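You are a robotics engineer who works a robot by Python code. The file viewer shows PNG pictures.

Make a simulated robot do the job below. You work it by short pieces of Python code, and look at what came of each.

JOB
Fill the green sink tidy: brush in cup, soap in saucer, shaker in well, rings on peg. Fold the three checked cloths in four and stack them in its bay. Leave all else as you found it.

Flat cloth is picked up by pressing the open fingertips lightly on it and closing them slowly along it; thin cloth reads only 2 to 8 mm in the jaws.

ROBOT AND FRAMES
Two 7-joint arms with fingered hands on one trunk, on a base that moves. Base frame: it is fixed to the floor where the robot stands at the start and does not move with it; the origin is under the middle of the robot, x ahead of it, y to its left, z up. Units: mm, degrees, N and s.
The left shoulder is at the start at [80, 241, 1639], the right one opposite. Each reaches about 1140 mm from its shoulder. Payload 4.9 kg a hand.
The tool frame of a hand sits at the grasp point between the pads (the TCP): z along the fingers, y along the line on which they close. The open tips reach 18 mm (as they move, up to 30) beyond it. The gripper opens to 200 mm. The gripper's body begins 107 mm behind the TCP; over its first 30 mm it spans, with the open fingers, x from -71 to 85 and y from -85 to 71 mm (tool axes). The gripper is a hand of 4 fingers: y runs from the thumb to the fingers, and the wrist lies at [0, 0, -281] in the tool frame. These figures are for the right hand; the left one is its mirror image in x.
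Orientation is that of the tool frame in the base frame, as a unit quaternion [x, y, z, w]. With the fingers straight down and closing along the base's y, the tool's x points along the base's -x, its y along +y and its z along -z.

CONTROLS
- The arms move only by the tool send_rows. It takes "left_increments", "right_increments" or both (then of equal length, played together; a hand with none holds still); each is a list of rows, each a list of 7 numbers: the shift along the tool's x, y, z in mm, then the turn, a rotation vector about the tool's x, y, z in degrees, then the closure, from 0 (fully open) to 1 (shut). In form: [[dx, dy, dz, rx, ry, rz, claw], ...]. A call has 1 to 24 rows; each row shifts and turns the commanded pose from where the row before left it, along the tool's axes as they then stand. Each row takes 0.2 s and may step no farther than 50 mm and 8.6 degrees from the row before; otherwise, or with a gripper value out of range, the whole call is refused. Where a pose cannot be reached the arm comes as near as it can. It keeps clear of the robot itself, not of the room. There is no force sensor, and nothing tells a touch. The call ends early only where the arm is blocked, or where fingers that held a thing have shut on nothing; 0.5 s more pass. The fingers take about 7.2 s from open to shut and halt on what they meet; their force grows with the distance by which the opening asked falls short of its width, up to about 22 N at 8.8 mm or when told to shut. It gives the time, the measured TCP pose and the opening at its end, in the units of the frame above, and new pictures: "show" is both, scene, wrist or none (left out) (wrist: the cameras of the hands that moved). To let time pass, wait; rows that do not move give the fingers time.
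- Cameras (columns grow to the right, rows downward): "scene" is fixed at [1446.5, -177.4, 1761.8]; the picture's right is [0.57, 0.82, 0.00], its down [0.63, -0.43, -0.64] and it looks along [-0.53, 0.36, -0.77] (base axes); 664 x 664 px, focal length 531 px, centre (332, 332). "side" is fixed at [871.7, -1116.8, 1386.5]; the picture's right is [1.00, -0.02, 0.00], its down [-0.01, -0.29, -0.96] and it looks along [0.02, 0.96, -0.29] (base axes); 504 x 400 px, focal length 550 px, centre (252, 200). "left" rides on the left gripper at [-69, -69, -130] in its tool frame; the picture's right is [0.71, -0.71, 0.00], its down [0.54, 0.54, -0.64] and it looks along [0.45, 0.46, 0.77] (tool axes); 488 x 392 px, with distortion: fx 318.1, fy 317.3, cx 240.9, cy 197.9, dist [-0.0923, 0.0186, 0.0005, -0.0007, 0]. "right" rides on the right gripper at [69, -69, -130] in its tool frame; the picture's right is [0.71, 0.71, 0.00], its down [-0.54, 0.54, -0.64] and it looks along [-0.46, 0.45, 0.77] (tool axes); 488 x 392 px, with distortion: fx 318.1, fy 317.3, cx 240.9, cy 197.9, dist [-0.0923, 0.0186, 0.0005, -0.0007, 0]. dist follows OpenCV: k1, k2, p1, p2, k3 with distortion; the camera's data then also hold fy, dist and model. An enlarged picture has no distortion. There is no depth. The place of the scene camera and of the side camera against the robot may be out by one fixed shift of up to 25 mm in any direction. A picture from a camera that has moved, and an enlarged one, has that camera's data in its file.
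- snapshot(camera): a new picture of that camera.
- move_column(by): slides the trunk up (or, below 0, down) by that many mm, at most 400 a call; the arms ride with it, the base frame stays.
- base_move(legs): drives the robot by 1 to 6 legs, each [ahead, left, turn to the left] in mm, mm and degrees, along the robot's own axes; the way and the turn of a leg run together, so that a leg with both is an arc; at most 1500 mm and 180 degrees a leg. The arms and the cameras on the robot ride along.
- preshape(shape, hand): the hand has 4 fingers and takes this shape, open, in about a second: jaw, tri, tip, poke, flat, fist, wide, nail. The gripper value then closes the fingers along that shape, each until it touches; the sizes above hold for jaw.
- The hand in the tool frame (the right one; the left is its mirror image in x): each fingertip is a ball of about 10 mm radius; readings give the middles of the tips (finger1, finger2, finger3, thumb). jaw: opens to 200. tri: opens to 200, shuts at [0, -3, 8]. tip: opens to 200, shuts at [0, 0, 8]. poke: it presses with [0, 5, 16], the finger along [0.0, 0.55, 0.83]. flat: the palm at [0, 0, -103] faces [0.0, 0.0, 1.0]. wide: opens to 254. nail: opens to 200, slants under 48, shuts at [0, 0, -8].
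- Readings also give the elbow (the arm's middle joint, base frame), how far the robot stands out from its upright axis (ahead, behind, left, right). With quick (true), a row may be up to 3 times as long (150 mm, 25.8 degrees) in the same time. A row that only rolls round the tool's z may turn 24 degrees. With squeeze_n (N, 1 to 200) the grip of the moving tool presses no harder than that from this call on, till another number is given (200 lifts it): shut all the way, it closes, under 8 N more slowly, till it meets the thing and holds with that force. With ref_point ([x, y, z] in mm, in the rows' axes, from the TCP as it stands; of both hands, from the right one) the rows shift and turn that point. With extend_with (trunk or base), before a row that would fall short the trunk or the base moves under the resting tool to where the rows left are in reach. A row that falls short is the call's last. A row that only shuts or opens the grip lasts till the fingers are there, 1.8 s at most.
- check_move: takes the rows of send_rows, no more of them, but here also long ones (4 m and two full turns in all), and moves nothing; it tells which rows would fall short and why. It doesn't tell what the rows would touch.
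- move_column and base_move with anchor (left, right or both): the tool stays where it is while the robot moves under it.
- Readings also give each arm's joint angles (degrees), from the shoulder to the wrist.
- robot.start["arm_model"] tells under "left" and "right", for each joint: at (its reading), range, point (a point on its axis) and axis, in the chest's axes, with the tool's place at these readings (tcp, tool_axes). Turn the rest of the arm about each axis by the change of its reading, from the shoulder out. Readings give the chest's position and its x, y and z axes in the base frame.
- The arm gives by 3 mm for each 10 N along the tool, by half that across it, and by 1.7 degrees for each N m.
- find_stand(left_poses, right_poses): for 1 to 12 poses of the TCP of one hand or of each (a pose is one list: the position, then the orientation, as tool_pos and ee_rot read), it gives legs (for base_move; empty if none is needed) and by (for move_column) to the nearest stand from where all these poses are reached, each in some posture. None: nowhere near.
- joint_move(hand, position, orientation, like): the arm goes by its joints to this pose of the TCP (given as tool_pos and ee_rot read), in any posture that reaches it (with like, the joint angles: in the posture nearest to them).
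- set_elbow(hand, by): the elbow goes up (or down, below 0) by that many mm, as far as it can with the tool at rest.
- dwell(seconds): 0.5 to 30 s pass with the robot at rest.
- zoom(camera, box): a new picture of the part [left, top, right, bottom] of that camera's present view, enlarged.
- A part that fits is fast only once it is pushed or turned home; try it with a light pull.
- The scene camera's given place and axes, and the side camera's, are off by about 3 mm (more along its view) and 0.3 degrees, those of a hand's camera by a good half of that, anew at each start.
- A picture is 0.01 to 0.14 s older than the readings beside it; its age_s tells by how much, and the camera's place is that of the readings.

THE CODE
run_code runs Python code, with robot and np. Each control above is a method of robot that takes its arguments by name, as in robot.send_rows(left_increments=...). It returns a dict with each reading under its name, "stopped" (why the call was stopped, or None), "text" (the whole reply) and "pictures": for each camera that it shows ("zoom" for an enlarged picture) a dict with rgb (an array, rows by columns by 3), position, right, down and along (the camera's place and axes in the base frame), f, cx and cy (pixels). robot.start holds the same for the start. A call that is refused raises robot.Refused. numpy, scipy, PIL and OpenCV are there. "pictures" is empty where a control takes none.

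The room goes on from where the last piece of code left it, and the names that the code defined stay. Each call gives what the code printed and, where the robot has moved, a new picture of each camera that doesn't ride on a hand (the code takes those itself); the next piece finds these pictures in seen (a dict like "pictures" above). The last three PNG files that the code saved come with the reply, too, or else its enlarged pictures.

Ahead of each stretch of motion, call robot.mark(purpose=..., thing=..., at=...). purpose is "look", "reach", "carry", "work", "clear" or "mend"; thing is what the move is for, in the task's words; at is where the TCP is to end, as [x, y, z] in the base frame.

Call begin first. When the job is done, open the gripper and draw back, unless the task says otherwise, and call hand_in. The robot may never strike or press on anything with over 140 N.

Request:
begin()

```text
The code runs in /workdir/runs/start0.
clock: 0.0
left_tool_pos: [671.8, 435.9, 1114.7]
left_ee_rot: [0.0, 1.0, 0.0, -0.001]
left_grip_width: 200.1
left_shape: jaw
left_fingertips: [[-110.3, -0.4, 8.8], [-0.2, 110.1, 8.8], [110.1, 0.4, 7.6], [-0.1, -110.4, 7.6]]
left_joint angles: [3.7, 26.5, 20.1, 91.0, -9.7, -115.5, 63.9]
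left_elbow: [313.0, 270.0, 1256.0]
right_tool_pos: [664.4, -133.5, 1158.6]
right_ee_rot: [0.0, 1.0, 0.0, -0.001]
right_grip_width: 200.1
right_shape: jaw
right_fingertips: [[109.0, 0.4, 8.4], [0.4, 109.5, 7.5], [-108.6, -0.2, 8.1], [-0.3, -109.2, 7.4]]
right_joint angles: [31.1, 36.7, -59.0, 99.4, 34.5, -115.6, -51.3]
right_elbow: [342.0, -358.0, 1294.0]
trunk travel left (down, up): [-657.0, 183.0]
robot x, y, heading: [3.6, 0.0, -0.0]
stands out: [790.0, 300.0, 560.0, 440.0]
chest position: [7.5, 0.6, 1639.3]
chest axes: [[1.0, 0.0, -0.0046], [0.0, 1.0, -0.0004], [0.0046, 0.0004, 1.0]]
at 0 s; pictures: scene, side
```

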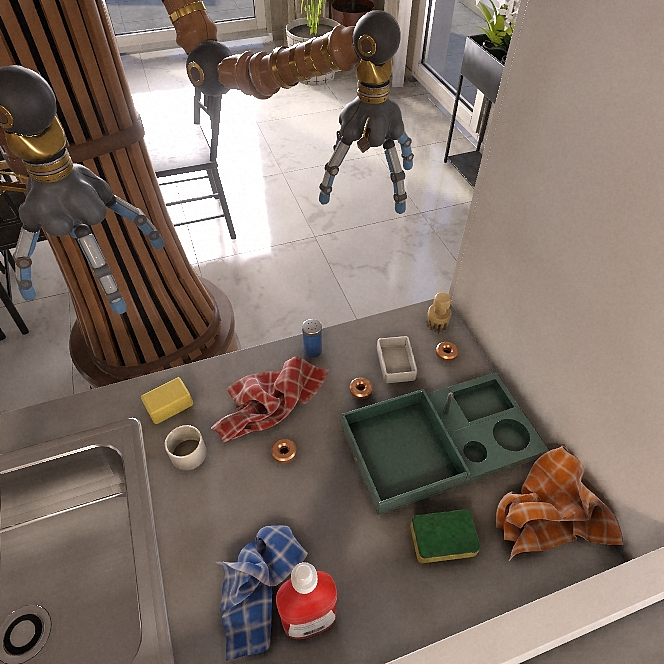

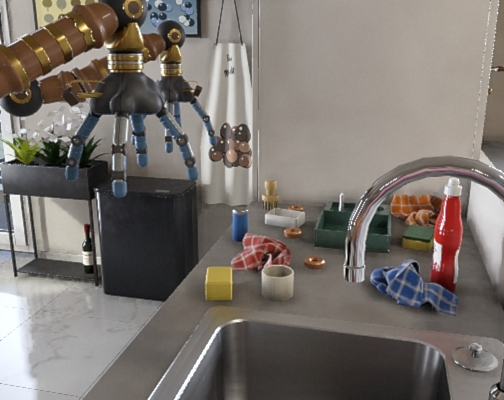

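```python
print(robot.start.keys())
print(robot.start['arm_model'])
from PIL import Image
def save(p,name):
    Image.fromarray(p['rgb']).save(name)
for k,v in robot.start['pictures'].items(): print(k,{a:b for a,b in v.items() if a!='rgb'})
z1=robot.zoom(camera='scene',box=[320,280,560,520])['pictures']['zoom']
z2=robot.zoom(camera='scene',box=[120,300,360,540])['pictures']['zoom']
z3=robot.zoom(camera='side',box=[190,160,480,340])['pictures']['zoom']
print({a:b for a,b in z1.items() if a!='rgb'}, z1['rgb'].shape)
```

```text
dict_keys(['stopped', 'text', 'clock', 'left_tool_pos', 'left_ee_rot', 'left_grip_width', 'left_shape', 'left_fingertips', 'left_joint angles', 'left_elbow', 'right_tool_pos', 'right_ee_rot', 'right_grip_width', 'right_shape', 'right_fingertips', 'right_joint angles', 'right_elbow', 'trunk travel left (down, up)', 'robot x, y, heading', 'stands out', 'chest position', 'chest axes', 'pictures', 'arm_model'])
{'left': {'at': [3.71, 26.48, 20.06, 90.95, -9.72, -115.53, 63.89], 'range': [[-107.0, 107.0], [-66.0, 124.0], [-147.0, 147.0], [2.0, 147.0], [-164.0, 164.0], [-115.0, 115.0], [-172.0, 172.0]], 'point': [[72.0, 240.3, 110.9], [72.5, 240.3, 0.6], [132.8, 244.2, -119.2], [307.1, 269.8, -381.3], [432.9, 323.6, -360.1], [659.5, 434.8, -237.3], [660.0, 434.8, -307.3]], 'axis': [[-0.0046, -0.0004, 1.0], [0.0647, -0.9979, -0.0001], [-0.4491, -0.0292, 0.893], [0.3665, -0.9175, 0.1543], [-0.8073, -0.3961, -0.4376], [0.4393, -0.8983, 0.0026], [-0.0076, -0.0009, 1.0]], 'slides': [False, False, False, False, False, False, False], 'tcp': [661.6, 435.0, -518.0], 'tool_axes': [[-1.0, 0.0009, -0.0076], [0.0009, 1.0, 0.0009], [0.0076, 0.0009, -1.0]]}, 'right': {'at': [31.1, 36.72, -58.99, 99.37, 34.52, -115.6, -51.3], 'range': [[-107.0, 107.0], [-66.0, 124.0], [-147.0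, 147.0], [2.0, 147.0], [-164.0, 164.0], [-115.0, 115.0], [-172.0, 172.0]], 'point': [[72.0, -241.6, 110.7], [72.5, -241.6, 0.4], [141.7, -283.0, -106.8], [336.0, -358.0, -344.2], [454.9, -292.6, -316.9], [651.5, -134.4, -194.0], [652.1, -134.4, -264.0]], 'axis': [[0.0046, 0.0004, -1.0], [-0.5166, -0.8562, -0.0027], [0.5156, -0.3086, -0.7993], [0.3198, -0.7962, 0.5136], [0.7003, 0.5638, 0.4379], [0.6251, -0.7805, 0.0051], [0.0082, 0.0, -1.0]], 'slides': [False, False, False, False, False, False, False], 'tcp': [653.8, -134.4, -474.7], 'tool_axes': [[-1.0, 0.0001, -0.0082], [0.0001, 1.0, 0.0], [0.0082, 0.0, -1.0]]}}
scene {'position': array([1446.5, -177.4, 1761.8]), 'right': array([0.566 , 0.8244, 0.    ]), 'down': array([ 0.633 , -0.4346, -0.6406]), 'along': array([-0.5281,  0.3626, -0.7679]), 'f': 531.4, 'cx': 332.0, 'cy': 332.0, 'age_s': 0.022}
right {'position': array([ 596. , -202.7, 1288.1]), 'right': array([-7.074e-01,  7.068e-01, -2.000e-04]), 'down': array([0.5418, 0.5424, 0.6421]), 'along': array([ 0.4541,  0.4541, -0.7666]), 'f': 318.1, 'cx': 240.9, 'cy': 197.9, 'fy': 317.3, 'dist': array([-0.0923,  0.0186,  0.0005, -0.0007,  0.    ]), 'model': 'radial', 'age_s': 0.048}
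left {'position': array([ 740.6,  366.8, 1244.1]), 'right': array([-0.7073, -0.7069,  0.0008]), 'down': array([-0.5407,  0.5419,  0.6434]), 'along': array([-0.4552,  0.4546, -0.7656]), 'f': 318.1, 'cx': 240.9, 'cy': 197.9, 'fy': 317.3, 'dist': array([-0.0923,  0.0186,  0.0005, -0.0007,  0.    ]), 'model': 'radial', 'age_s': 0.043}
side {'position': array([  871.7, -1116.8,  1386.5]), 'right': array([ 0.9998, -0.0175,  0.    ]), 'down': array([-0.005 , -0.2857, -0.9583]), 'along': array([ 0.0168,  0.9582, -0.2857]), 'f': 549.5, 'cx': 252.0, 'cy': 200.0, 'age_s': 0.047}
{'position': array([1446.5, -177.4, 1761.8]), 'right': array([0.566 , 0.8244, 0.    ]), 'down': array([ 0.633 , -0.4346, -0.6406]), 'along': array([-0.5281,  0.3626, -0.7679]), 'f': 1470.1, 'cx': 33.2, 'cy': 143.9, 'age_s': 0.022} (664, 664, 3)
at 0 s; pictures: 002_zoom.png, 003_zoom.png, 004_zoom.png
```

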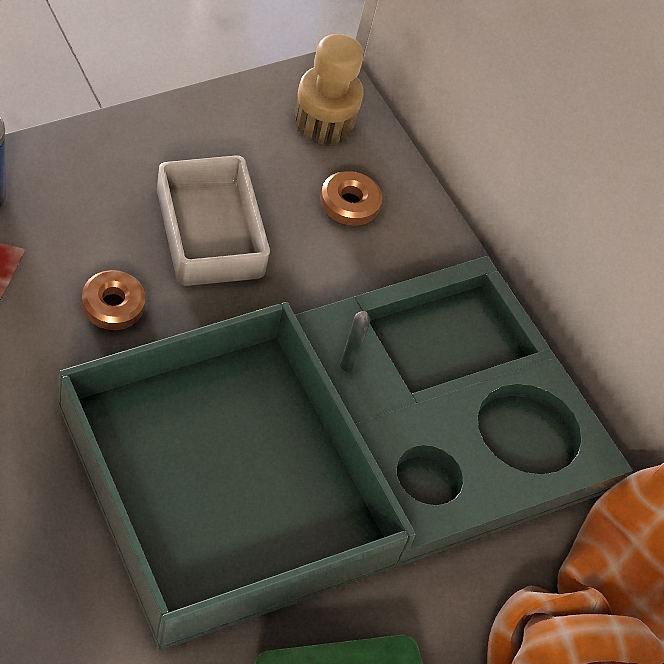

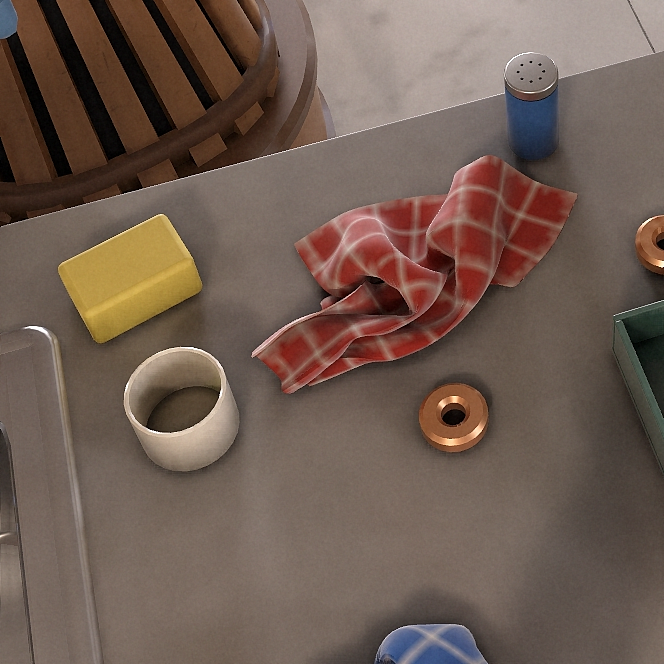

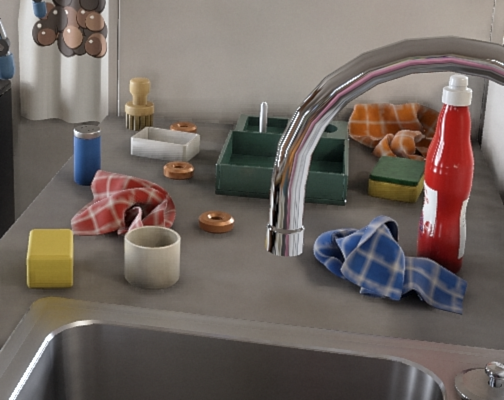

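```python
z4=robot.zoom(camera='scene',box=[190,490,364,664])['pictures']['zoom']
z5=robot.zoom(camera='scene',box=[470,420,650,600])['pictures']['zoom']
pl=robot.snapshot(camera='left')['pictures']['left']
pr=robot.snapshot(camera='right')['pictures']['right']
save(z4,'a.png');save(z5,'b.png')
Image.fromarray(np.hstack([pl['rgb'],pr['rgb']])).save('c.png')
```

```text
at 0 s; pictures: a.png, b.png, c.png
```

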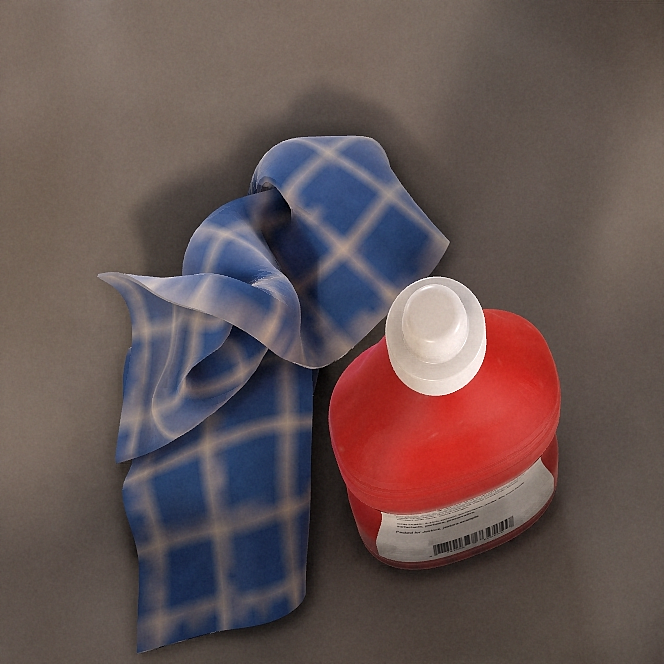

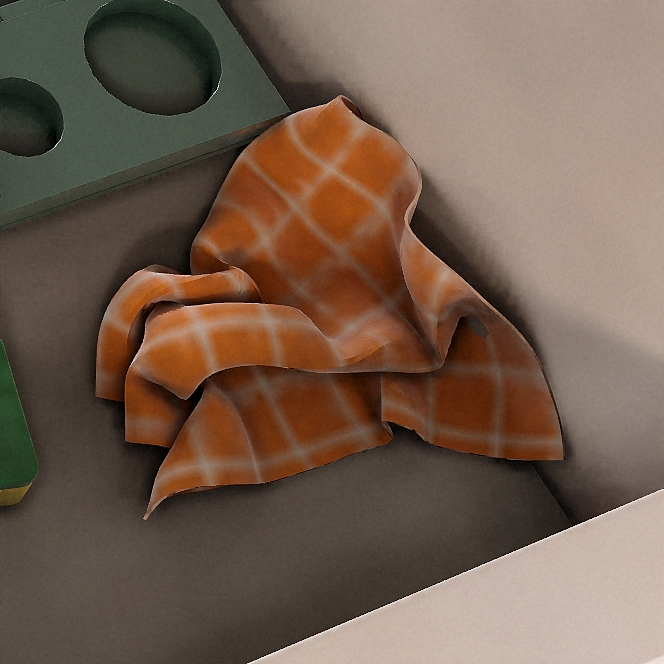

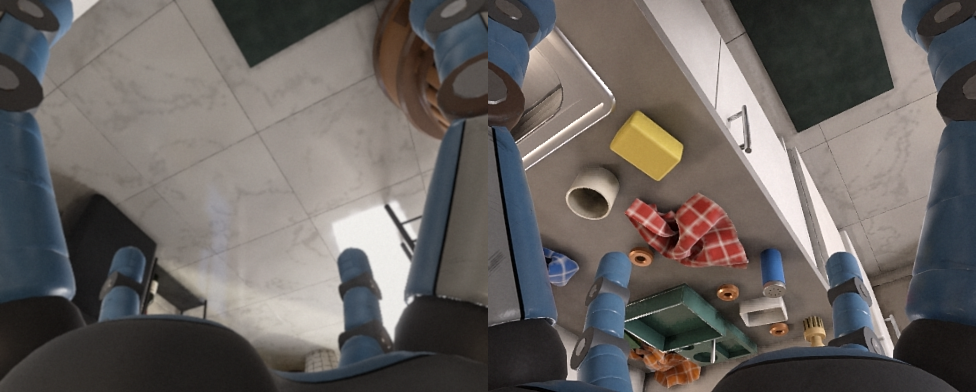

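```python
import cv2
from scipy.spatial.transform import Rotation as Rot
from PIL import ImageDraw
OFF={'scene':np.zeros(3),'side':np.zeros(3),None:np.zeros(3)}
def cam(p,name=None):
    q=dict(p); q['name']=name; return q
def cpos(p): return np.array(p['position'])+OFF.get(p.get('name'),0)
def Rm(p): return np.array([p['right'],p['down'],p['along']],float)
def ray(p,u,v):
    if 'dist' in p and p['dist'] is not None and np.any(p['dist']):
        K=np.array([[p['f'],0,p['cx']],[0,p.get('fy',p['f']),p['cy']],[0,0,1]])
        x,y=cv2.undistortPoints(np.array([[[u,v]]],float),K,np.array(p['dist'],float))[0,0]
    else: x,y=(u-p['cx'])/p['f'],(v-p['cy'])/p.get('fy',p['f'])
    d=np.array([x,y,1.])@Rm(p); return cpos(p),d/np.linalg.norm(d)
def proj(p,X):
    X=np.atleast_2d(np.array(X,float)); c=(X-cpos(p))@Rm(p).T
    x,y=c[:,0]/c[:,2],c[:,1]/c[:,2]
    if 'dist' in p and p['dist'] is not None:
        k1,k2,p1,p2,k3=p['dist']; r2=x*x+y*y; s=1+k1*r2+k2*r2*r2
        x,y=x*s+2*p1*x*y+p2*(r2+2*x*x), y*s+p1*(r2+2*y*y)+2*p2*x*y
    o=np.c_[x*p['f']+p['cx'],y*p.get('fy',p['f'])+p['cy']]
    return o[0] if len(o)==1 else o
def onz(p,u,v,z):
    o,d=ray(p,u,v); return o+d*(z-o[2])/d[2]
def tri(*obs):
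    A=np.zeros((3,3));b=np.zeros(3);rs=[]
    for p,u,v in obs:
        o,d=ray(p,u,v);M=np.eye(3)-np.outer(d,d);A+=M;b+=M@o;rs.append((o,M))
    X=np.linalg.solve(A,b); return X,[round(float(np.linalg.norm(M@(X-o))),1) for o,M in rs]
def zoom(c,box):
    return cam(robot.zoom(camera=c,box=[int(b) for b in box])['pictures']['zoom'],c if c in('scene','side') else None)
def snap(c):
    return cam(robot.snapshot(camera=c)['pictures'][c],c if c in('scene','side') else None)
np.set_printoptions(precision=1,suppress=True)
for z,n in((z1,'scene'),(z2,'scene'),(z3,'side'),(z4,'scene'),(z5,'scene')): z['name']=n
S=robot.start
def tips(S,h):
    R=Rot.from_quat(S[h+'_ee_rot']).as_matrix(); return np.array(S[h+'_tool_pos'])+np.array(S[h+'_fingertips'])@R.T
def mark(p,Xs,name,r=3):
    im=Image.fromarray(p['rgb']);d=ImageDraw.Draw(im)
    for i,X in enumerate(Xs):
        u,v=proj(p,X); d.ellipse([u-r,v-r,u+r,v+r],outline=(255,255,0)); d.text((u+4,v),str(i),fill=(255,255,0))
    im.save(name)
T=np.vstack([tips(S,'left'),tips(S,'right')]);print(T)
c1=zoom('scene',[290,100,440,250]);c2=zoom('scene',[0,170,170,340]);c3=zoom('side',[50,90,240,240])
mark(c1,T,'a.png');mark(c2,T,'b.png');mark(c3,T,'c.png')
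for c in (c1,c2,c3): print(proj(c,T), c['f'])
```

```text
[[ 782.1  435.5 1105.7]
 [ 672.   546.  1105.9]
 [ 561.7  436.3 1107.3]
 [ 671.9  325.5 1107.1]
 [ 555.4 -133.1 1150.4]
 [ 664.   -24.  1151.1]
 [ 773.  -133.7 1150.3]
 [ 664.7 -242.7 1151.2]]
[[  468.1   444.6]
 [  502.2   257.3]
 [  196.    223. ]
 [  134.6   404.7]
 [ -965.1   555.5]
 [ -607.8   598.6]
 [ -779.4   877.1]
 [-1174.7   820.4]] 2352.2
[[1545.8  119. ]
 [1575.9  -46.3]
 [1305.7  -76.6]
 [1251.6   83.7]
 [ 281.3  216.7]
 [ 596.5  254.9]
 [ 445.1  500.6]
 [  96.3  450.5]] 2075.4
[[427.1 130.9]
 [336.1 113.7]
 [221.3 129.9]
 [310.9 149.6]
 [ 52.  215.6]
 [238.2 180.5]
 [368.2 214.7]
 [176.3 255.3]] 1457.6
at 0 s; pictures: a.png, b.png, c.png
```

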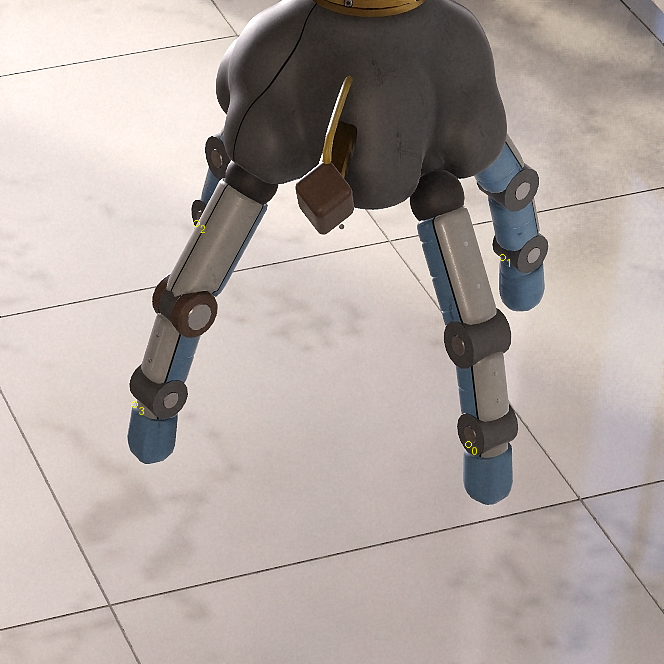

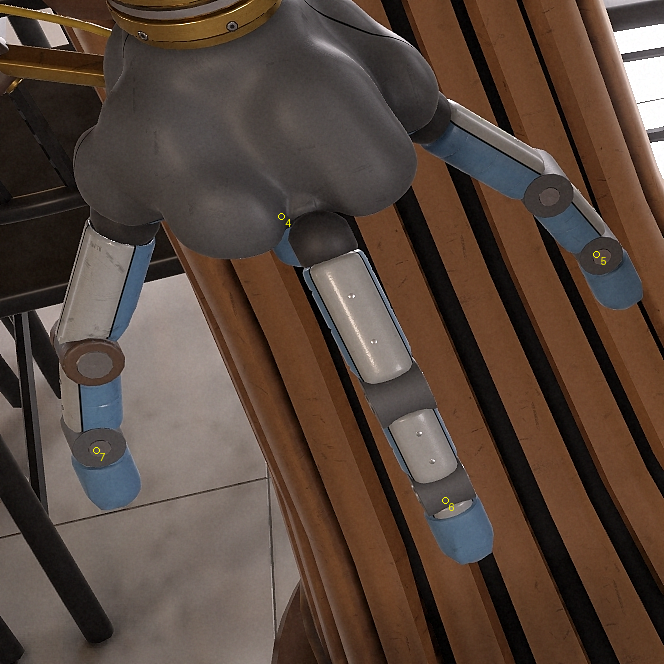

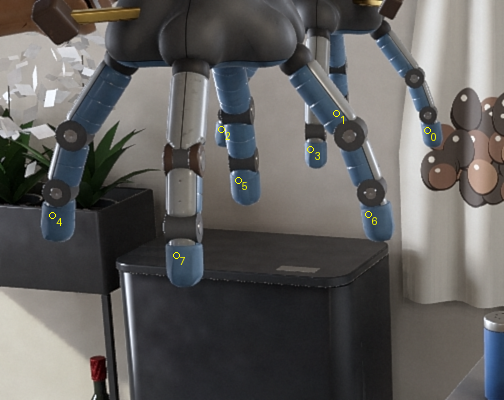

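```python
from scipy.optimize import least_squares
obs=[(c1,0,488.5,481),(c1,3,152,440),(c1,1,521.5,289),(c2,7,111,482),(c2,6,465,535),(c2,5,617,285),
(c3,4,57,224),(c3,7,184,268),(c3,5,246,190),(c3,6,376,225),(c3,3,316,157),(c3,0,431,137)]
def res(x):
    OFF['scene']=x[:3]+x[3:6];OFF['side']=x[:3]+x[6:9]
    r=[]
    for c,i,u,v in obs:
        dist=np.linalg.norm(T[i]-cpos(c)); r+=list((proj(c,T[i])-[u,v])*dist/c['f'])
    return np.r_[r,x[3:]/5]
s=least_squares(res,np.zeros(9));print(s.x,res(s.x));print(OFF)
zr=zoom('right',[60,80,380,392]);save(zr,'a.png');print({a:b for a,b in zr.items() if a!='rgb'})
s1=zoom('side',[195,170,325,310]);s2=zoom('side',[300,170,470,320])
save(s1,'b.png');save(s2,'c.png')
```

```text
[-10.3   2.4   7.2  -5.   -2.4   1.2   5.    2.4  -1.2] [-0.5 -2.   0.5 -1.8 -0.8 -1.3  1.9  2.3 -0.1  1.1 -1.2  1.3  1.   1.3
 -0.1 -0.8 -1.2 -0.3 -0.4 -0.1 -0.2 -0.5  1.   0.3 -1.  -0.5  0.2  1.
  0.5 -0.2]
{'scene': array([-15.3,   0. ,   8.4]), 'side': array([-5.2,  4.8,  6.1]), None: array([0., 0., 0.])}
{'position': array([ 596. , -202.7, 1288.1]), 'right': array([-0.7,  0.7, -0. ]), 'down': array([0.5, 0.5, 0.6]), 'along': array([ 0.5,  0.5, -0.8]), 'f': 377.3, 'cx': 270.9, 'cy': 146.3, 'age_s': 0.048, 'name': None}
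at 0 s; pictures: a.png, b.png, c.png
```

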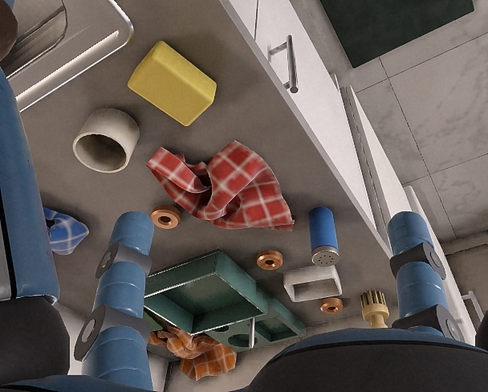

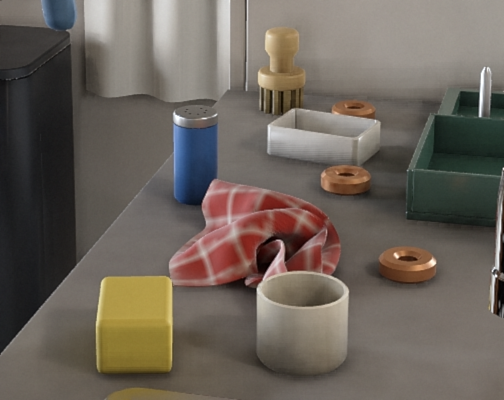

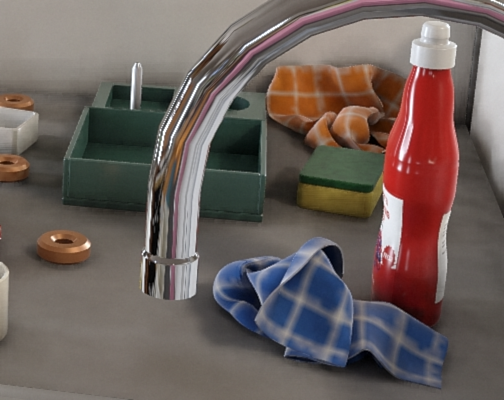

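```python
t1=zoom('scene',[425,365,555,495]);t2=zoom('scene',[340,285,470,415]);t3=zoom('scene',[130,365,245,480])
save(t1,'a.png');save(t2,'b.png');save(t3,'c.png')
```

```text
at 0 s; pictures: a.png, b.png, c.png
```

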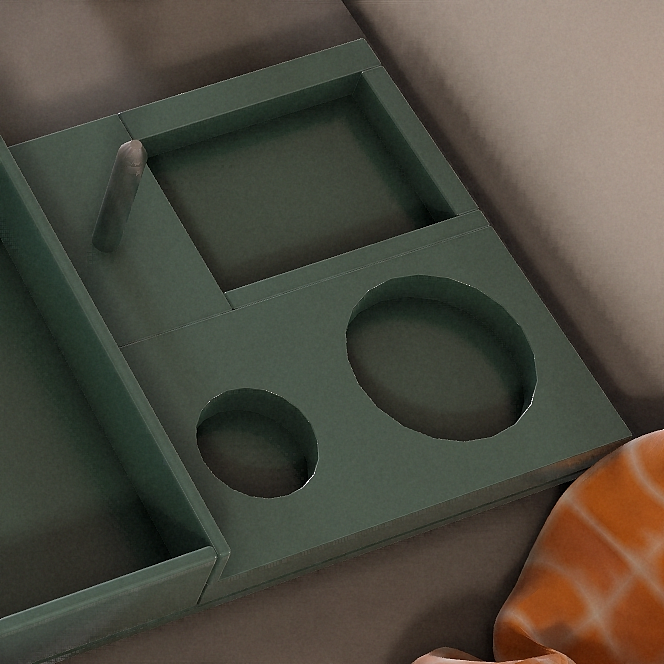

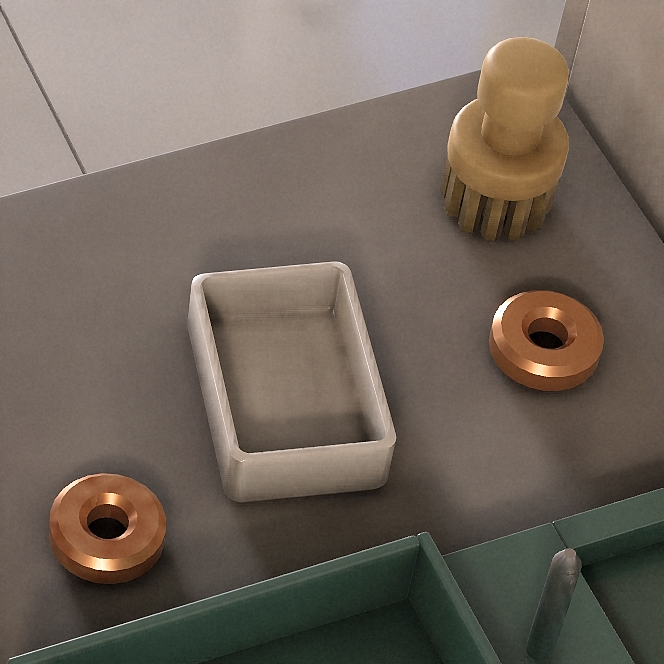

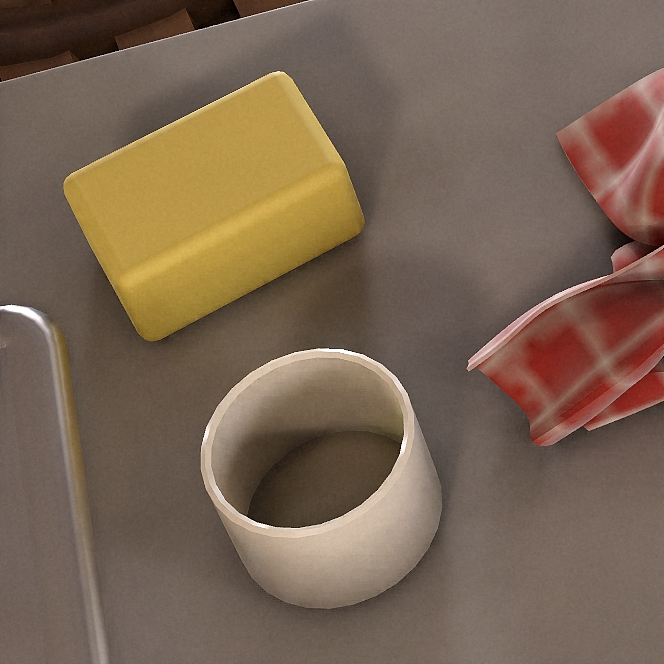

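```python
u1=zoom('side',[225,172,320,248]);u2=zoom('right',[200,230,350,380]);u3=zoom('right',[70,100,220,280])
def big(p,name,k=2): Image.fromarray(p['rgb']).resize((p['rgb'].shape[1]*k,p['rgb'].shape[0]*k),Image.BICUBIC).save(name)
big(u1,'a.png');big(u2,'b.png');big(u3,'c.png')
```

```text
at 0 s; pictures: a.png, b.png, c.png
```

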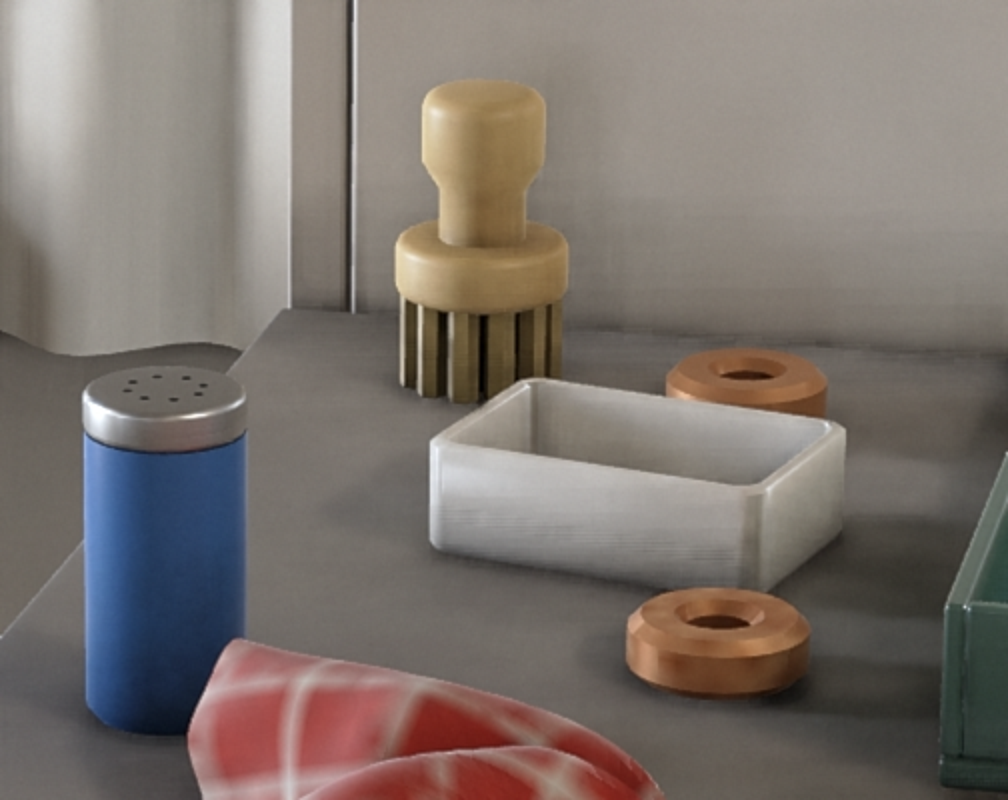

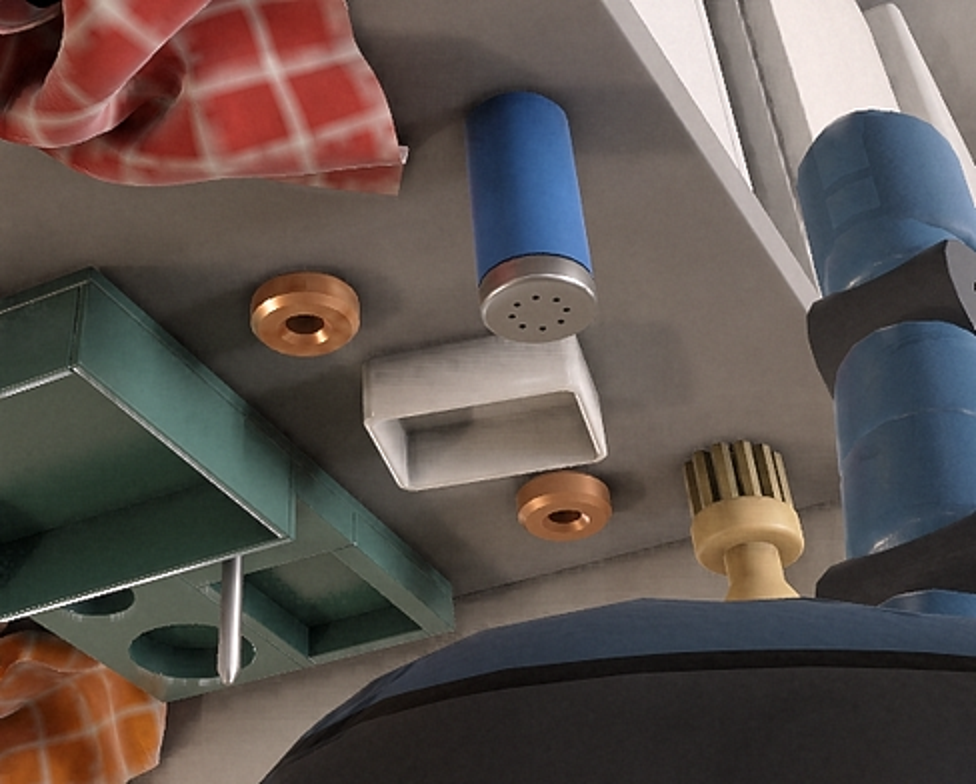

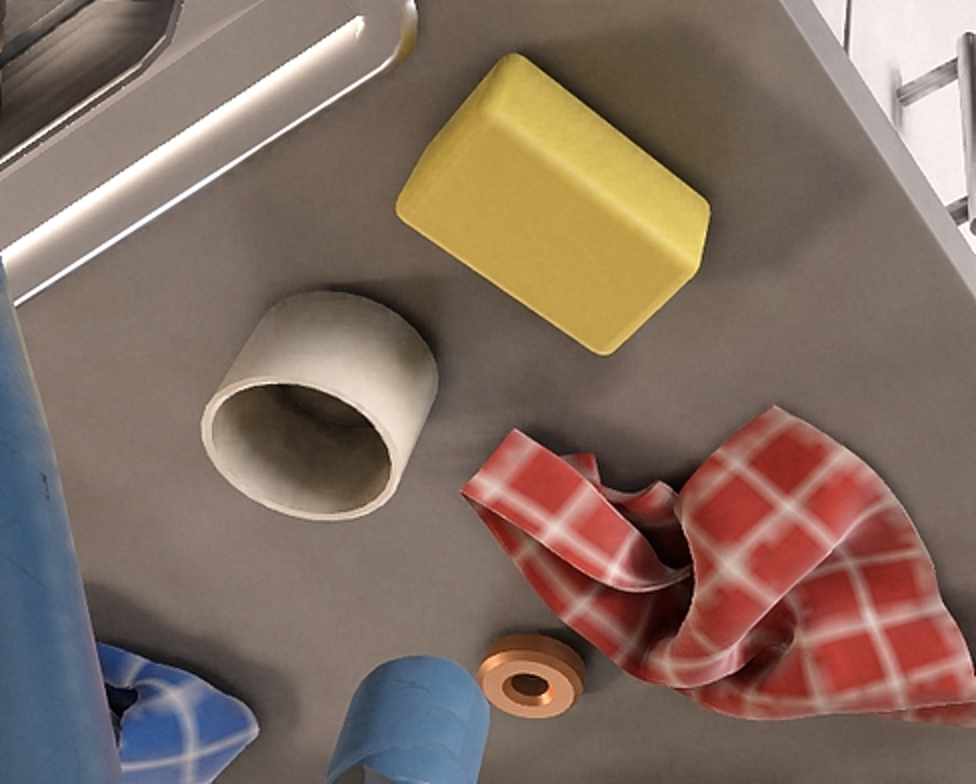

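```python
ROT={'scene':np.zeros(3),'side':np.zeros(3),None:np.zeros(3),'right':np.zeros(3)}
OFF['right']=np.zeros(3)
def Rm(p):
    M=np.array([p['right'],p['down'],p['along']],float)
    return M@Rot.from_rotvec(np.radians(ROT.get(p.get('name'),np.zeros(3)))).as_matrix().T
u2['name']='right';u3['name']='right'
P={'shaker':[(z2,531,73),(u1,82.5,193.7),(u2,269.5,156.5)],
'ringB':[(t2,107.5,515),(u1,359,306),(u2,152.5,163)],
'ringC':[(t2,548.5,326.5),(u1,374,184),(u2,282.5,259)],
'ringA':[(z2,453.5,411),(s1,407.5,257.5),(u3,264.5,343.5)],
'cup':[(t3,307,442),(s1,303,289),(u3,150.5,224.5)],
'peg':[(t1,136,143),(s1,486,67),(u2,114.5,342)],
'bayFR':[(z1,61,372),(u1,473,302),(u2,37.5,184)],
'rc1':[(t3,557,134),(u3,388.5,203)],
'rc2':[(z2,576,193),(u2,204,73.5)]}
def res(x):
    OFF['scene']=x[:3]+x[3:6];OFF['side']=x[:3]+x[6:9];OFF['right']=x[9:12]
    ROT['scene']=x[12:15];ROT['side']=x[15:18];ROT['right']=x[18:21]
    r=[]
    for c,i,u,v in obs:
        dist=np.linalg.norm(T[i]-cpos(c)); r+=list((proj(c,T[i])-[u,v])*dist/c['f']/1.0)
    for k,ob in P.items():
        X,_=tri(*ob)
        for c,u,v in ob:
            dist=np.linalg.norm(X-cpos(c)); r+=list((proj(c,X)-[u,v])*dist/c['f']/0.6)
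    return np.r_[r,x[3:9]/3,x[9:12]/1.5,x[12:18]/0.25,x[18:21]/0.15]
s=least_squares(res,np.zeros(21));print(np.round(s.x,2).tolist(),res(s.x));print(OFF)
for k,ob in P.items(): print(k,tri(*ob))
```

```text
[-10.62, 4.73, 7.83, -2.37, -2.3, 1.36, 2.37, 2.3, -1.36, 0.48, 0.69, -0.98, 0.06, -0.03, 0.26, 0.01, -0.3, -0.05, 0.13, 0.18, 0.05] [-0.6 -0.9  0.7 -1.3 -0.2 -0.   1.8  0.3 -0.9 -0.1 -1.4  0.4  1.   0.9
  0.3 -0.6 -0.9 -0.2  0.3  0.6 -0.3 -0.4  1.   1.1  0.8 -1.6  0.3 -0.6
 -1.7 -1.8  0.2  0.1 -0.8  0.7 -0.6  1.2  0.4  0.2 -1.   0.2 -0.8  0.7
  0.2  0.6 -0.5 -0.5 -0.1  0.   0.1 -0.1 -0.5  0.6 -0.4  1.   0.1 -0.5
  0.5 -0.6 -0.3 -1.  -0.5 -0.9  1.9 -1.   0.6 -1.7  1.1 -1.1 -1.3 -0.8
 -2.4  4.4  3.9  3.3 -0.8 -0.8  0.5  0.8  0.8 -0.5  0.3  0.5 -0.7  0.2
 -0.1  1.1  0.  -1.2 -0.2  0.9  1.2  0.3]
{'scene': array([-13. ,   2.4,   9.2]), 'side': array([-8.2,  7. ,  6.5]), None: array([0., 0., 0.]), 'right': array([ 0.5,  0.7, -1. ])}
shaker (array([860.7, 169.2, 990. ]), [1.1, 0.3, 1.3])
ringB (array([992.3, 193.4, 925. ]), [0.1, 0.7, 0.7])
ringC (array([1018.1,  390.8,  925. ]), [0.3, 0.7, 0.5])
ringA (array([1022.9,    3.5,  924.2]), [0.4, 0.4, 0.1])
cup (array([ 933. , -138.5,  960.6]), [0.1, 0.5, 0.5])
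peg (array([1129.4,  283.7,  996.2]), [0.3, 0.4, 0.5])
bayFR (array([1037.7,  116.4,  955.6]), [0.6, 1.3, 1.0])
rc1 (array([842.9, -18.6, 911.4]), [0.9, 0.9])
rc2 (array([909.8, 171.2, 895.6]), [3.0, 3.0])
at 0 s; pictures: none, as the robot has not moved
```

```python
def L(p,pts,z):
    X=np.array([onz(p,u,v,z) for u,v in pts]);return X
def circ(X):
    A=np.c_[2*X[:,:2],np.ones(len(X))];b=(X[:,:2]**2).sum(1);s=np.linalg.lstsq(A,b,rcond=None)[0];return s[:2],2*np.sqrt(s[2]+s[0]**2+s[1]**2)
def sides(X): return [ (round(float(np.linalg.norm(X[(i+1)%len(X)]-X[i])),1), round(float(np.degrees(np.arctan2(*(X[(i+1)%len(X)]-X[i])[[1,0]]))),1)) for i in range(len(X))]
print('deck corner',tri((t1,362,39),(u2,227.5,315)))
print('bay bottom corner',tri((z1,61,404),(u1,470,392),(u2,47,133.5)))
print('bay corner FL',tri((z1,285,303),(u2,146,270),(s1,433,114)))
print('bay corner BR',tri((z1,162,617),(s2,264,174)), tri((z1,161,648),(s2,262,221)))
B=L(z1,[(61,372),(284,303),(413,535),(162,617)],955.5);print(B,sides(B))
print('saucer corners',tri((t2,194,276),(u1,215.5,220),(u2,290,195)),tri((t2,347,263),(u1,264,188.5),(u2,303,229)),tri((t2,395,445),(u1,423,213),(u2,202,245)),tri((t2,236,460),(u1,381,247),(u2,182,209)))
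print('brush top',tri((t2,526,68),(u1,242,48)))
print('soap',tri((t3,66,183),(s1,97,321)),tri((t3,281,72),(u3,349,133)),tri((t3,343,165),(u3,303,177)),tri((t3,122,280),(u3,199,104)))
print('bottle top',tri((z4,435,312),(s2,435,25)))
```

```text
deck corner (array([1117.7,  423.9,  934. ]), [1.1, 1.1])
bay bottom corner (array([1036.9,  118.4,  910.9]), [0.2, 0.2, 0.3])
bay corner FL (array([1078.7,  270.4,  955. ]), [0.8, 1.2, 1.1])
bay corner BR (array([1203.3,   71.3,  956.8]), [0.3, 0.3]) (array([1205.4,   72.7,  912.6]), [0.2, 0.2])
[[1038.4  116.3  955.5]
 [1078.1  268.8  955.5]
 [1246.5  224.9  955.5]
 [1202.7   71.8  955.5]] [(157.6, 75.4), (174.0, -14.6), (159.3, -106.0), (170.2, 164.8)]
saucer corners (array([927.4, 283.4, 940.5]), [1.5, 0.9, 2.2]) (array([955.4, 337.6, 939.2]), [0.9, 0.1, 0.8]) (array([1034.4,  296. ,  939.3]), [0.8, 0.1, 0.8]) (array([1006.9,  242. ,  939. ]), [0.5, 0.8, 0.6])
brush top (array([948.1, 426.8, 991.9]), [0.6, 0.6])
soap (array([ 797.2, -163.2,  948.9]), [1.0, 1.0]) (array([795.4, -88.8, 947.3]), [0.6, 0.6]) (array([841. , -88. , 948.2]), [0.1, 0.1]) (array([ 841.3, -162.6,  947.7]), [0.3, 0.3])
bottle top (array([1268.8, -100.6, 1133.2]), [0.4, 0.4])
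at 0 s; pictures: none, as the robot has not moved
```

```python
ZT=911.
for zd in (934,936):
    Rr=L(t1,[(140,139),(362,71),(456,215),(225,292)],zd);print('rect',Rr,Rr.mean(0),sides(Rr))
    print('cuphole',circ(L(t1,[(346,335),(375,288),(415,275),(470,285),(522,325),(537,375),(520,420),(465,441),(405,425),(360,380)],zd)))
    print('well',circ(L(t1,[(196,428),(210,398),(246,388),(290,402),(316,437),(314,472),(275,497),(230,488),(203,458)],zd)))
    print('peg base',L(t1,[(104,241)],zd))
    Dk=L(t1,[(10,146),(362,39),(632,436),(224,577)],zd);print(Dk,sides(Dk))
print('cup',circ(L(t3,[(201,460),(225,392),(320,349),(390,372),(414,425),(385,492),(290,536),(225,513)],960.6)))
print('cup in',circ(L(t3,[(211,460),(235,395),(320,358),(385,380),(404,425),(375,489),(290,528),(230,505)],960.6)))
Sa=L(t2,[(190,275),(348,260),(398,446),(232,461)],939.3);print(Sa,Sa.mean(0),sides(Sa))
Sa=L(t2,[(202,279),(338,266),(385,440),(238,452)],939.3);print(Sa,Sa.mean(0),sides(Sa))
def wid(p,X,px): return px*((np.array(X)-cpos(p))@Rm(p)[2])/p['f']
print('ring',wid(t2,[992,193,920],116),'hole',wid(t2,[992,193,920],41),'peg',wid(t1,[1129,283,970],28),wid(u2,[1129,283,970],11))
print('shaker',wid(u1,[860,169,980],81),'brush',wid(u1,[948,427,950],87),wid(u1,[948,427,980],62),wid(u1,[948,427,960],43))
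print('soap w',wid(s1,[820,-160,930],76))
for v in (40,48,85,95,122,135,150,195): 
    o,d=ray(u1,242,v);print(v,o+d*(427-o[1])/d[1])
print('wall',L(t2,[(567,100),(664,240)],ZT),L(z5,[(540,475),(570,520)],ZT))
print('edge',L(t2,[(0,197),(480,70)],ZT),L(t3,[(0,82),(310,0)],ZT))
sc=snap('scene')
def topview(p,x0,x1,y0,y1,z=ZT,k=1.5,grid=50,name=None):
    H=int((x1-x0)*k);W=int((y1-y0)*k)
    xs=x1-(np.arange(H)+.5)/k; ys=y1-(np.arange(W)+.5)/k
    X,Y=np.meshgrid(xs,ys,indexing='ij');uv=proj(p,np.c_[X.ravel(),Y.ravel(),np.full(X.size,z)]).astype(np.float32)
    im=cv2.remap(p['rgb'],uv[:,0].reshape(H,W)-.5,uv[:,1].reshape(H,W)-.5,cv2.INTER_CUBIC)
    im=Image.fromarray(im);d=ImageDraw.Draw(im,'RGBA')
    if grid:
        for x in np.arange(np.ceil(x0/grid)*grid,x1,grid): d.line([0,(x1-x)*k,W,(x1-x)*k],fill=(255,255,255,60));d.text((2,(x1-x)*k),str(int(x)),fill=(255,255,0))
        for y in np.arange(np.ceil(y0/grid)*grid,y1,grid): d.line([(y1-y)*k,0,(y1-y)*k,H],fill=(255,255,255,60));d.text(((y1-y)*k+2,2),str(int(y)),fill=(255,255,0))
    if name: im.save(name)
    return im
topview(sc,700,1500,-500,550,k=1.1,name='a.png')
save(zoom('side',[300,100,504,400]),'b.png')
```

```text
rect [[1104.8  322.7  934. ]
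 [1128.9  412.1  934. ]
 [1192.8  394.5  934. ]
 [1169.3  303.7  934. ]] [1148.9  358.2  934. ] [(92.6, 74.9), (66.3, -15.4), (93.8, -104.5), (67.3, 163.6)]
cuphole (array([1230. ,  348.4]), np.float64(64.51471237952458))
well (array([1217.8,  272.2]), np.float64(40.946863975917324))
peg base [[1129.8  282.5  934. ]]
[[1080.3  281.2  934. ]
 [1118.4  422.7  934. ]
 [1287.7  378.9  934. ]
 [1247.2  229.1  934. ]] [(146.6, 74.9), (174.9, -14.5), (155.2, -105.1), (174.8, 162.7)]
rect [[1105.5  321.5  936. ]
 [1129.6  410.7  936. ]
 [1193.4  393.1  936. ]
 [1170.   302.6  936. ]] [1149.6  357.   936. ] [(92.4, 74.9), (66.2, -15.4), (93.6, -104.5), (67.1, 163.6)]
cuphole (array([1230.5,  347.1]), np.float64(64.36055411684276))
well (array([1218.3,  271.1]), np.float64(40.8490212175262))
peg base [[1130.5  281.4  936. ]]
[[1081.1  280.1  936. ]
 [1119.1  421.3  936. ]
 [1288.   377.6  936. ]
 [1247.6  228.2  936. ]] [(146.3, 74.9), (174.5, -14.5), (154.8, -105.1), (174.4, 162.7)]
cup (array([ 932.4, -138.2]), np.float64(61.43550509710646))
cup in (array([ 932.5, -138.3]), np.float64(55.71693015263979))
[[ 926.1  281.4  939.3]
 [ 955.2  338.   939.3]
 [1035.8  295.8  939.3]
 [1006.3  240.   939.3]] [980.8 288.8 939.3] [(63.6, 62.8), (91.0, -27.6), (63.2, -117.9), (90.2, 152.7)]
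[[ 930.4  284.1  939.3]
 [ 955.3  332.7  939.3]
 [1031.   293.5  939.3]
 [1004.3  244.4  939.3]] [980.2 288.7 939.3] [(54.7, 62.8), (85.2, -27.4), (55.9, -118.5), (83.9, 151.7)]
ring 43.593255668132905 hole 15.407961055115942 peg 9.71336032730703 9.820415523592501
shaker 37.61847154797027 brush 48.150407296379534 34.130532834594966 23.75604344571224
soap w 50.41201119789783
40 [947.6 427.  996.7]
48 [947.7 427.  992.2]
85 [948.  427.  971.1]
95 [948.1 427.  965.4]
122 [948.3 427.  949.9]
135 [948.4 427.  942.4]
150 [948.5 427.  933.7]
195 [948.9 427.  907.6]
wall [[ 922.7  490.7  911. ]
 [1003.9  470.2  911. ]] [[1459.2  349.9  911. ]
 [1477.9  344.8  911. ]]
edge [[830.7 256.7 911. ]
 [888.1 471.4 911. ]] [[ 717.8 -166.3  911. ]
 [ 744.9  -64.9  911. ]]
at 0 s; pictures: a.png, b.png
```

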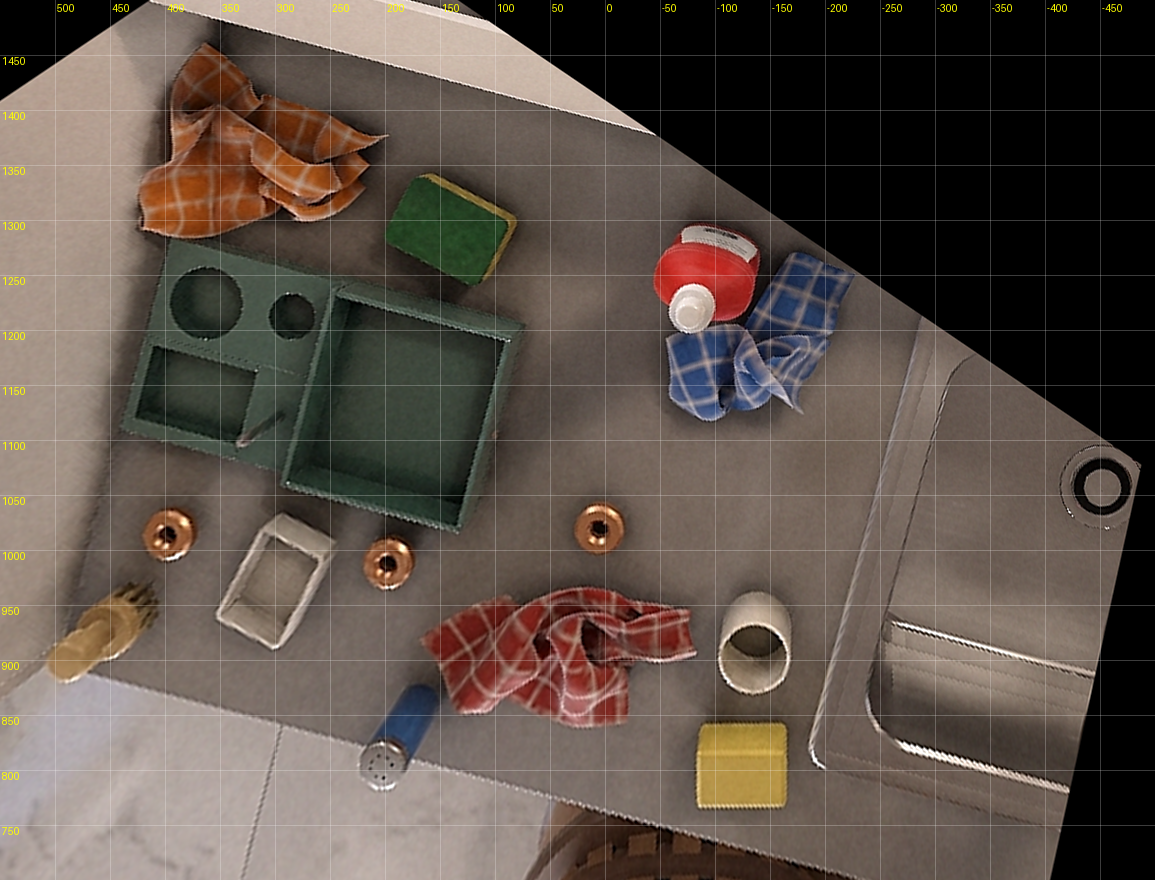

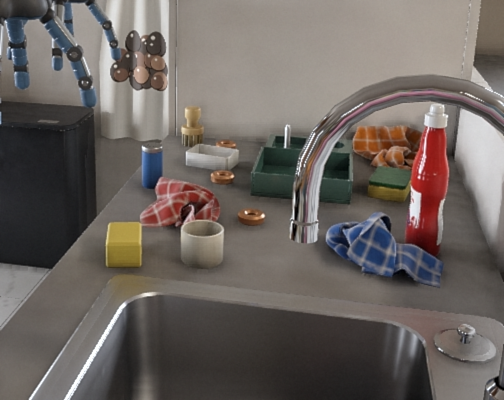

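```python
import time
from scipy.spatial.transform import Slerp
CA=-15.0
RC=Rot.from_euler('z',CA,degrees=True)
def W(u,v=None,z=None):
    return RC.apply(np.array([u,v,z],float) if v is not None else np.array(u,float))
def C(X): return RC.inv().apply(np.array(X,float))
R0=Rot.from_quat([0,1,0,0])
def ori(psi,lean_v=0,lean_u=0,ca=None):
    # psi yaw in counter axes; lean_v>0: fingers point toward +v (wrist to the right); lean_u>0: fingers point toward +u
    base=RC if ca is None else Rot.from_euler('z',ca,degrees=True)
    return base*Rot.from_rotvec(np.radians([lean_v,-lean_u,0]))*Rot.from_euler('z',psi,degrees=True)*R0
ST=dict(robot.start); OPEN={'left':200.,'right':200.}
def upd(r):
    for k,v in r.items():
        if k not in('pictures',): ST[k]=v
    return r
def pose(h): return np.array(ST[h+'_tool_pos'],float),Rot.from_quat(ST[h+'_ee_rot'])
def plan(keys,smooth=2.0,start=None):
    # keys: list of dicts {'left':(pos,rot,open),'right':(...),'v':mm/row,'n':min rows}
    hs=[h for h in('left','right') if any(h in k for k in keys)]
    cur={h:(*(start[h] if start else pose(h)),OPEN[h]) for h in hs}
    K={h:[cur[h]] for h in hs};ts=[0.]
    for k in keys:
        dt=k.get('n',0.01)
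        for h in hs:
            a=K[h][-1];b=k.get(h,a);b=tuple(a[i] if b[i] is None else b[i] for i in range(3));K[h].append(b)
            dt=max(dt,np.linalg.norm(b[0]-a[0])/k.get('v',45),np.degrees((b[1]*a[1].inv()).magnitude())/k.get('w',8),abs(b[2]-a[2])/5.6 if k.get('wait',True) else 0)
        ts.append(ts[-1]+dt)
    ts=np.array(ts);n=int(np.ceil(ts[-1]+smooth-1e-6));sc=(n-smooth)/ts[-1];ts=ts*sc
    out={};traj={}
    for h in hs:
        Pp=np.array([k[0] for k in K[h]]);sl=Slerp(ts,Rot.concatenate([k[1] for k in K[h]]));Op=[k[2] for k in K[h]]
        p0,r0=K[h][0][:2];rows=[];tr=[]
        for i in range(1,n+1):
            tt=np.clip(i-np.linspace(0,smooth,21),0,ts[-1])
            p=np.array([np.interp(tt,ts,Pp[:,j]).mean() for j in range(3)]);r=sl(tt).mean();o=np.interp(min(i+0.0,ts[-1]),ts,Op)
            rows.append([*map(float,r0.inv().apply(p-p0)),*map(float,np.degrees((r0.inv()*r).as_rotvec())),float(np.clip(1-o/200,0,1))]);p0,r0=p,r;tr.append(p)
        out[h]=rows;traj[h]=np.array(tr)
    return out,{h:K[h][-1] for h in hs},traj
def rep(h):
    p,r=pose(h);M=(RC.inv()*r).as_matrix()
    print(h,'tcp',C(p),'zaxis',np.round(np.degrees(np.arcsin(M[:2,2])),1),'psi',round(float(np.degrees(np.arctan2(-M[0,1],M[1,1]))),1),'w',ST[h+'_grip_width'],'elbow',C(ST[h+'_elbow']),'q',ST[h+'_joint angles'])
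def chk(keys,smooth=2.0):
    rows,_,_=plan(keys,smooth);n=len(next(iter(rows.values())));print('rows',n)
    if n>24:
        rows,_,_=plan([dict(k,v=100,w=20,wait=False,n=0.01) for k in keys],1.0)
    r=robot.check_move(**{h+'_increments':v for h,v in rows.items()});print(r['text'][:900])
def go(keys,smooth=2.0,**kw):
    rows,end,_=plan(keys,smooth);n=len(next(iter(rows.values())))
    parts=int(np.ceil(n/24));m=int(np.ceil(n/parts))
    for i in range(0,n,m):
        r=upd(robot.send_rows(**{h+'_increments':v[i:i+m] for h,v in rows.items()},**kw))
        for h in rows: OPEN[h]=200*(1-rows[h][min(i+m,n)-1][6])
        if r['stopped']: print('STOPPED',r['stopped']);break
    print('rows',n,'t',ST['clock'])
    for h in rows: rep(h)
    return r
def mk(purpose,thing,at): robot.mark(purpose=purpose,thing=thing,at=[round(float(a),1) for a in at])
def tipsC(h): return C(tips(ST,h))
print('wall edge',tri((t2,567,100),(u1,176.5,156)))
keys=[{'left':(np.array([450,330,1100.]),ori(-45,10,0,ca=0),60),'right':(np.array([440,-420,1080.]),ori(0,0,10,ca=0),60)}]
chk(keys)
```

```text
wall edge (array([916.9, 495.7, 907.4]), [3.2, 3.2])
rows 27
every row is in reach
left fingertips at the last pose, as now bent (base frame): [[526.0, 254.0, 1079.0], [527.0, 408.0, 1106.0], [371.0, 408.0, 1106.0], [371.0, 255.0, 1079.0]]
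right fingertips at the last pose, as now bent (base frame): [[333.0, -420.0, 1053.0], [440.0, -311.0, 1072.0], [548.0, -420.0, 1092.0], [440.0, -530.0, 1072.0]]
at 0 s; pictures: scene, side
```

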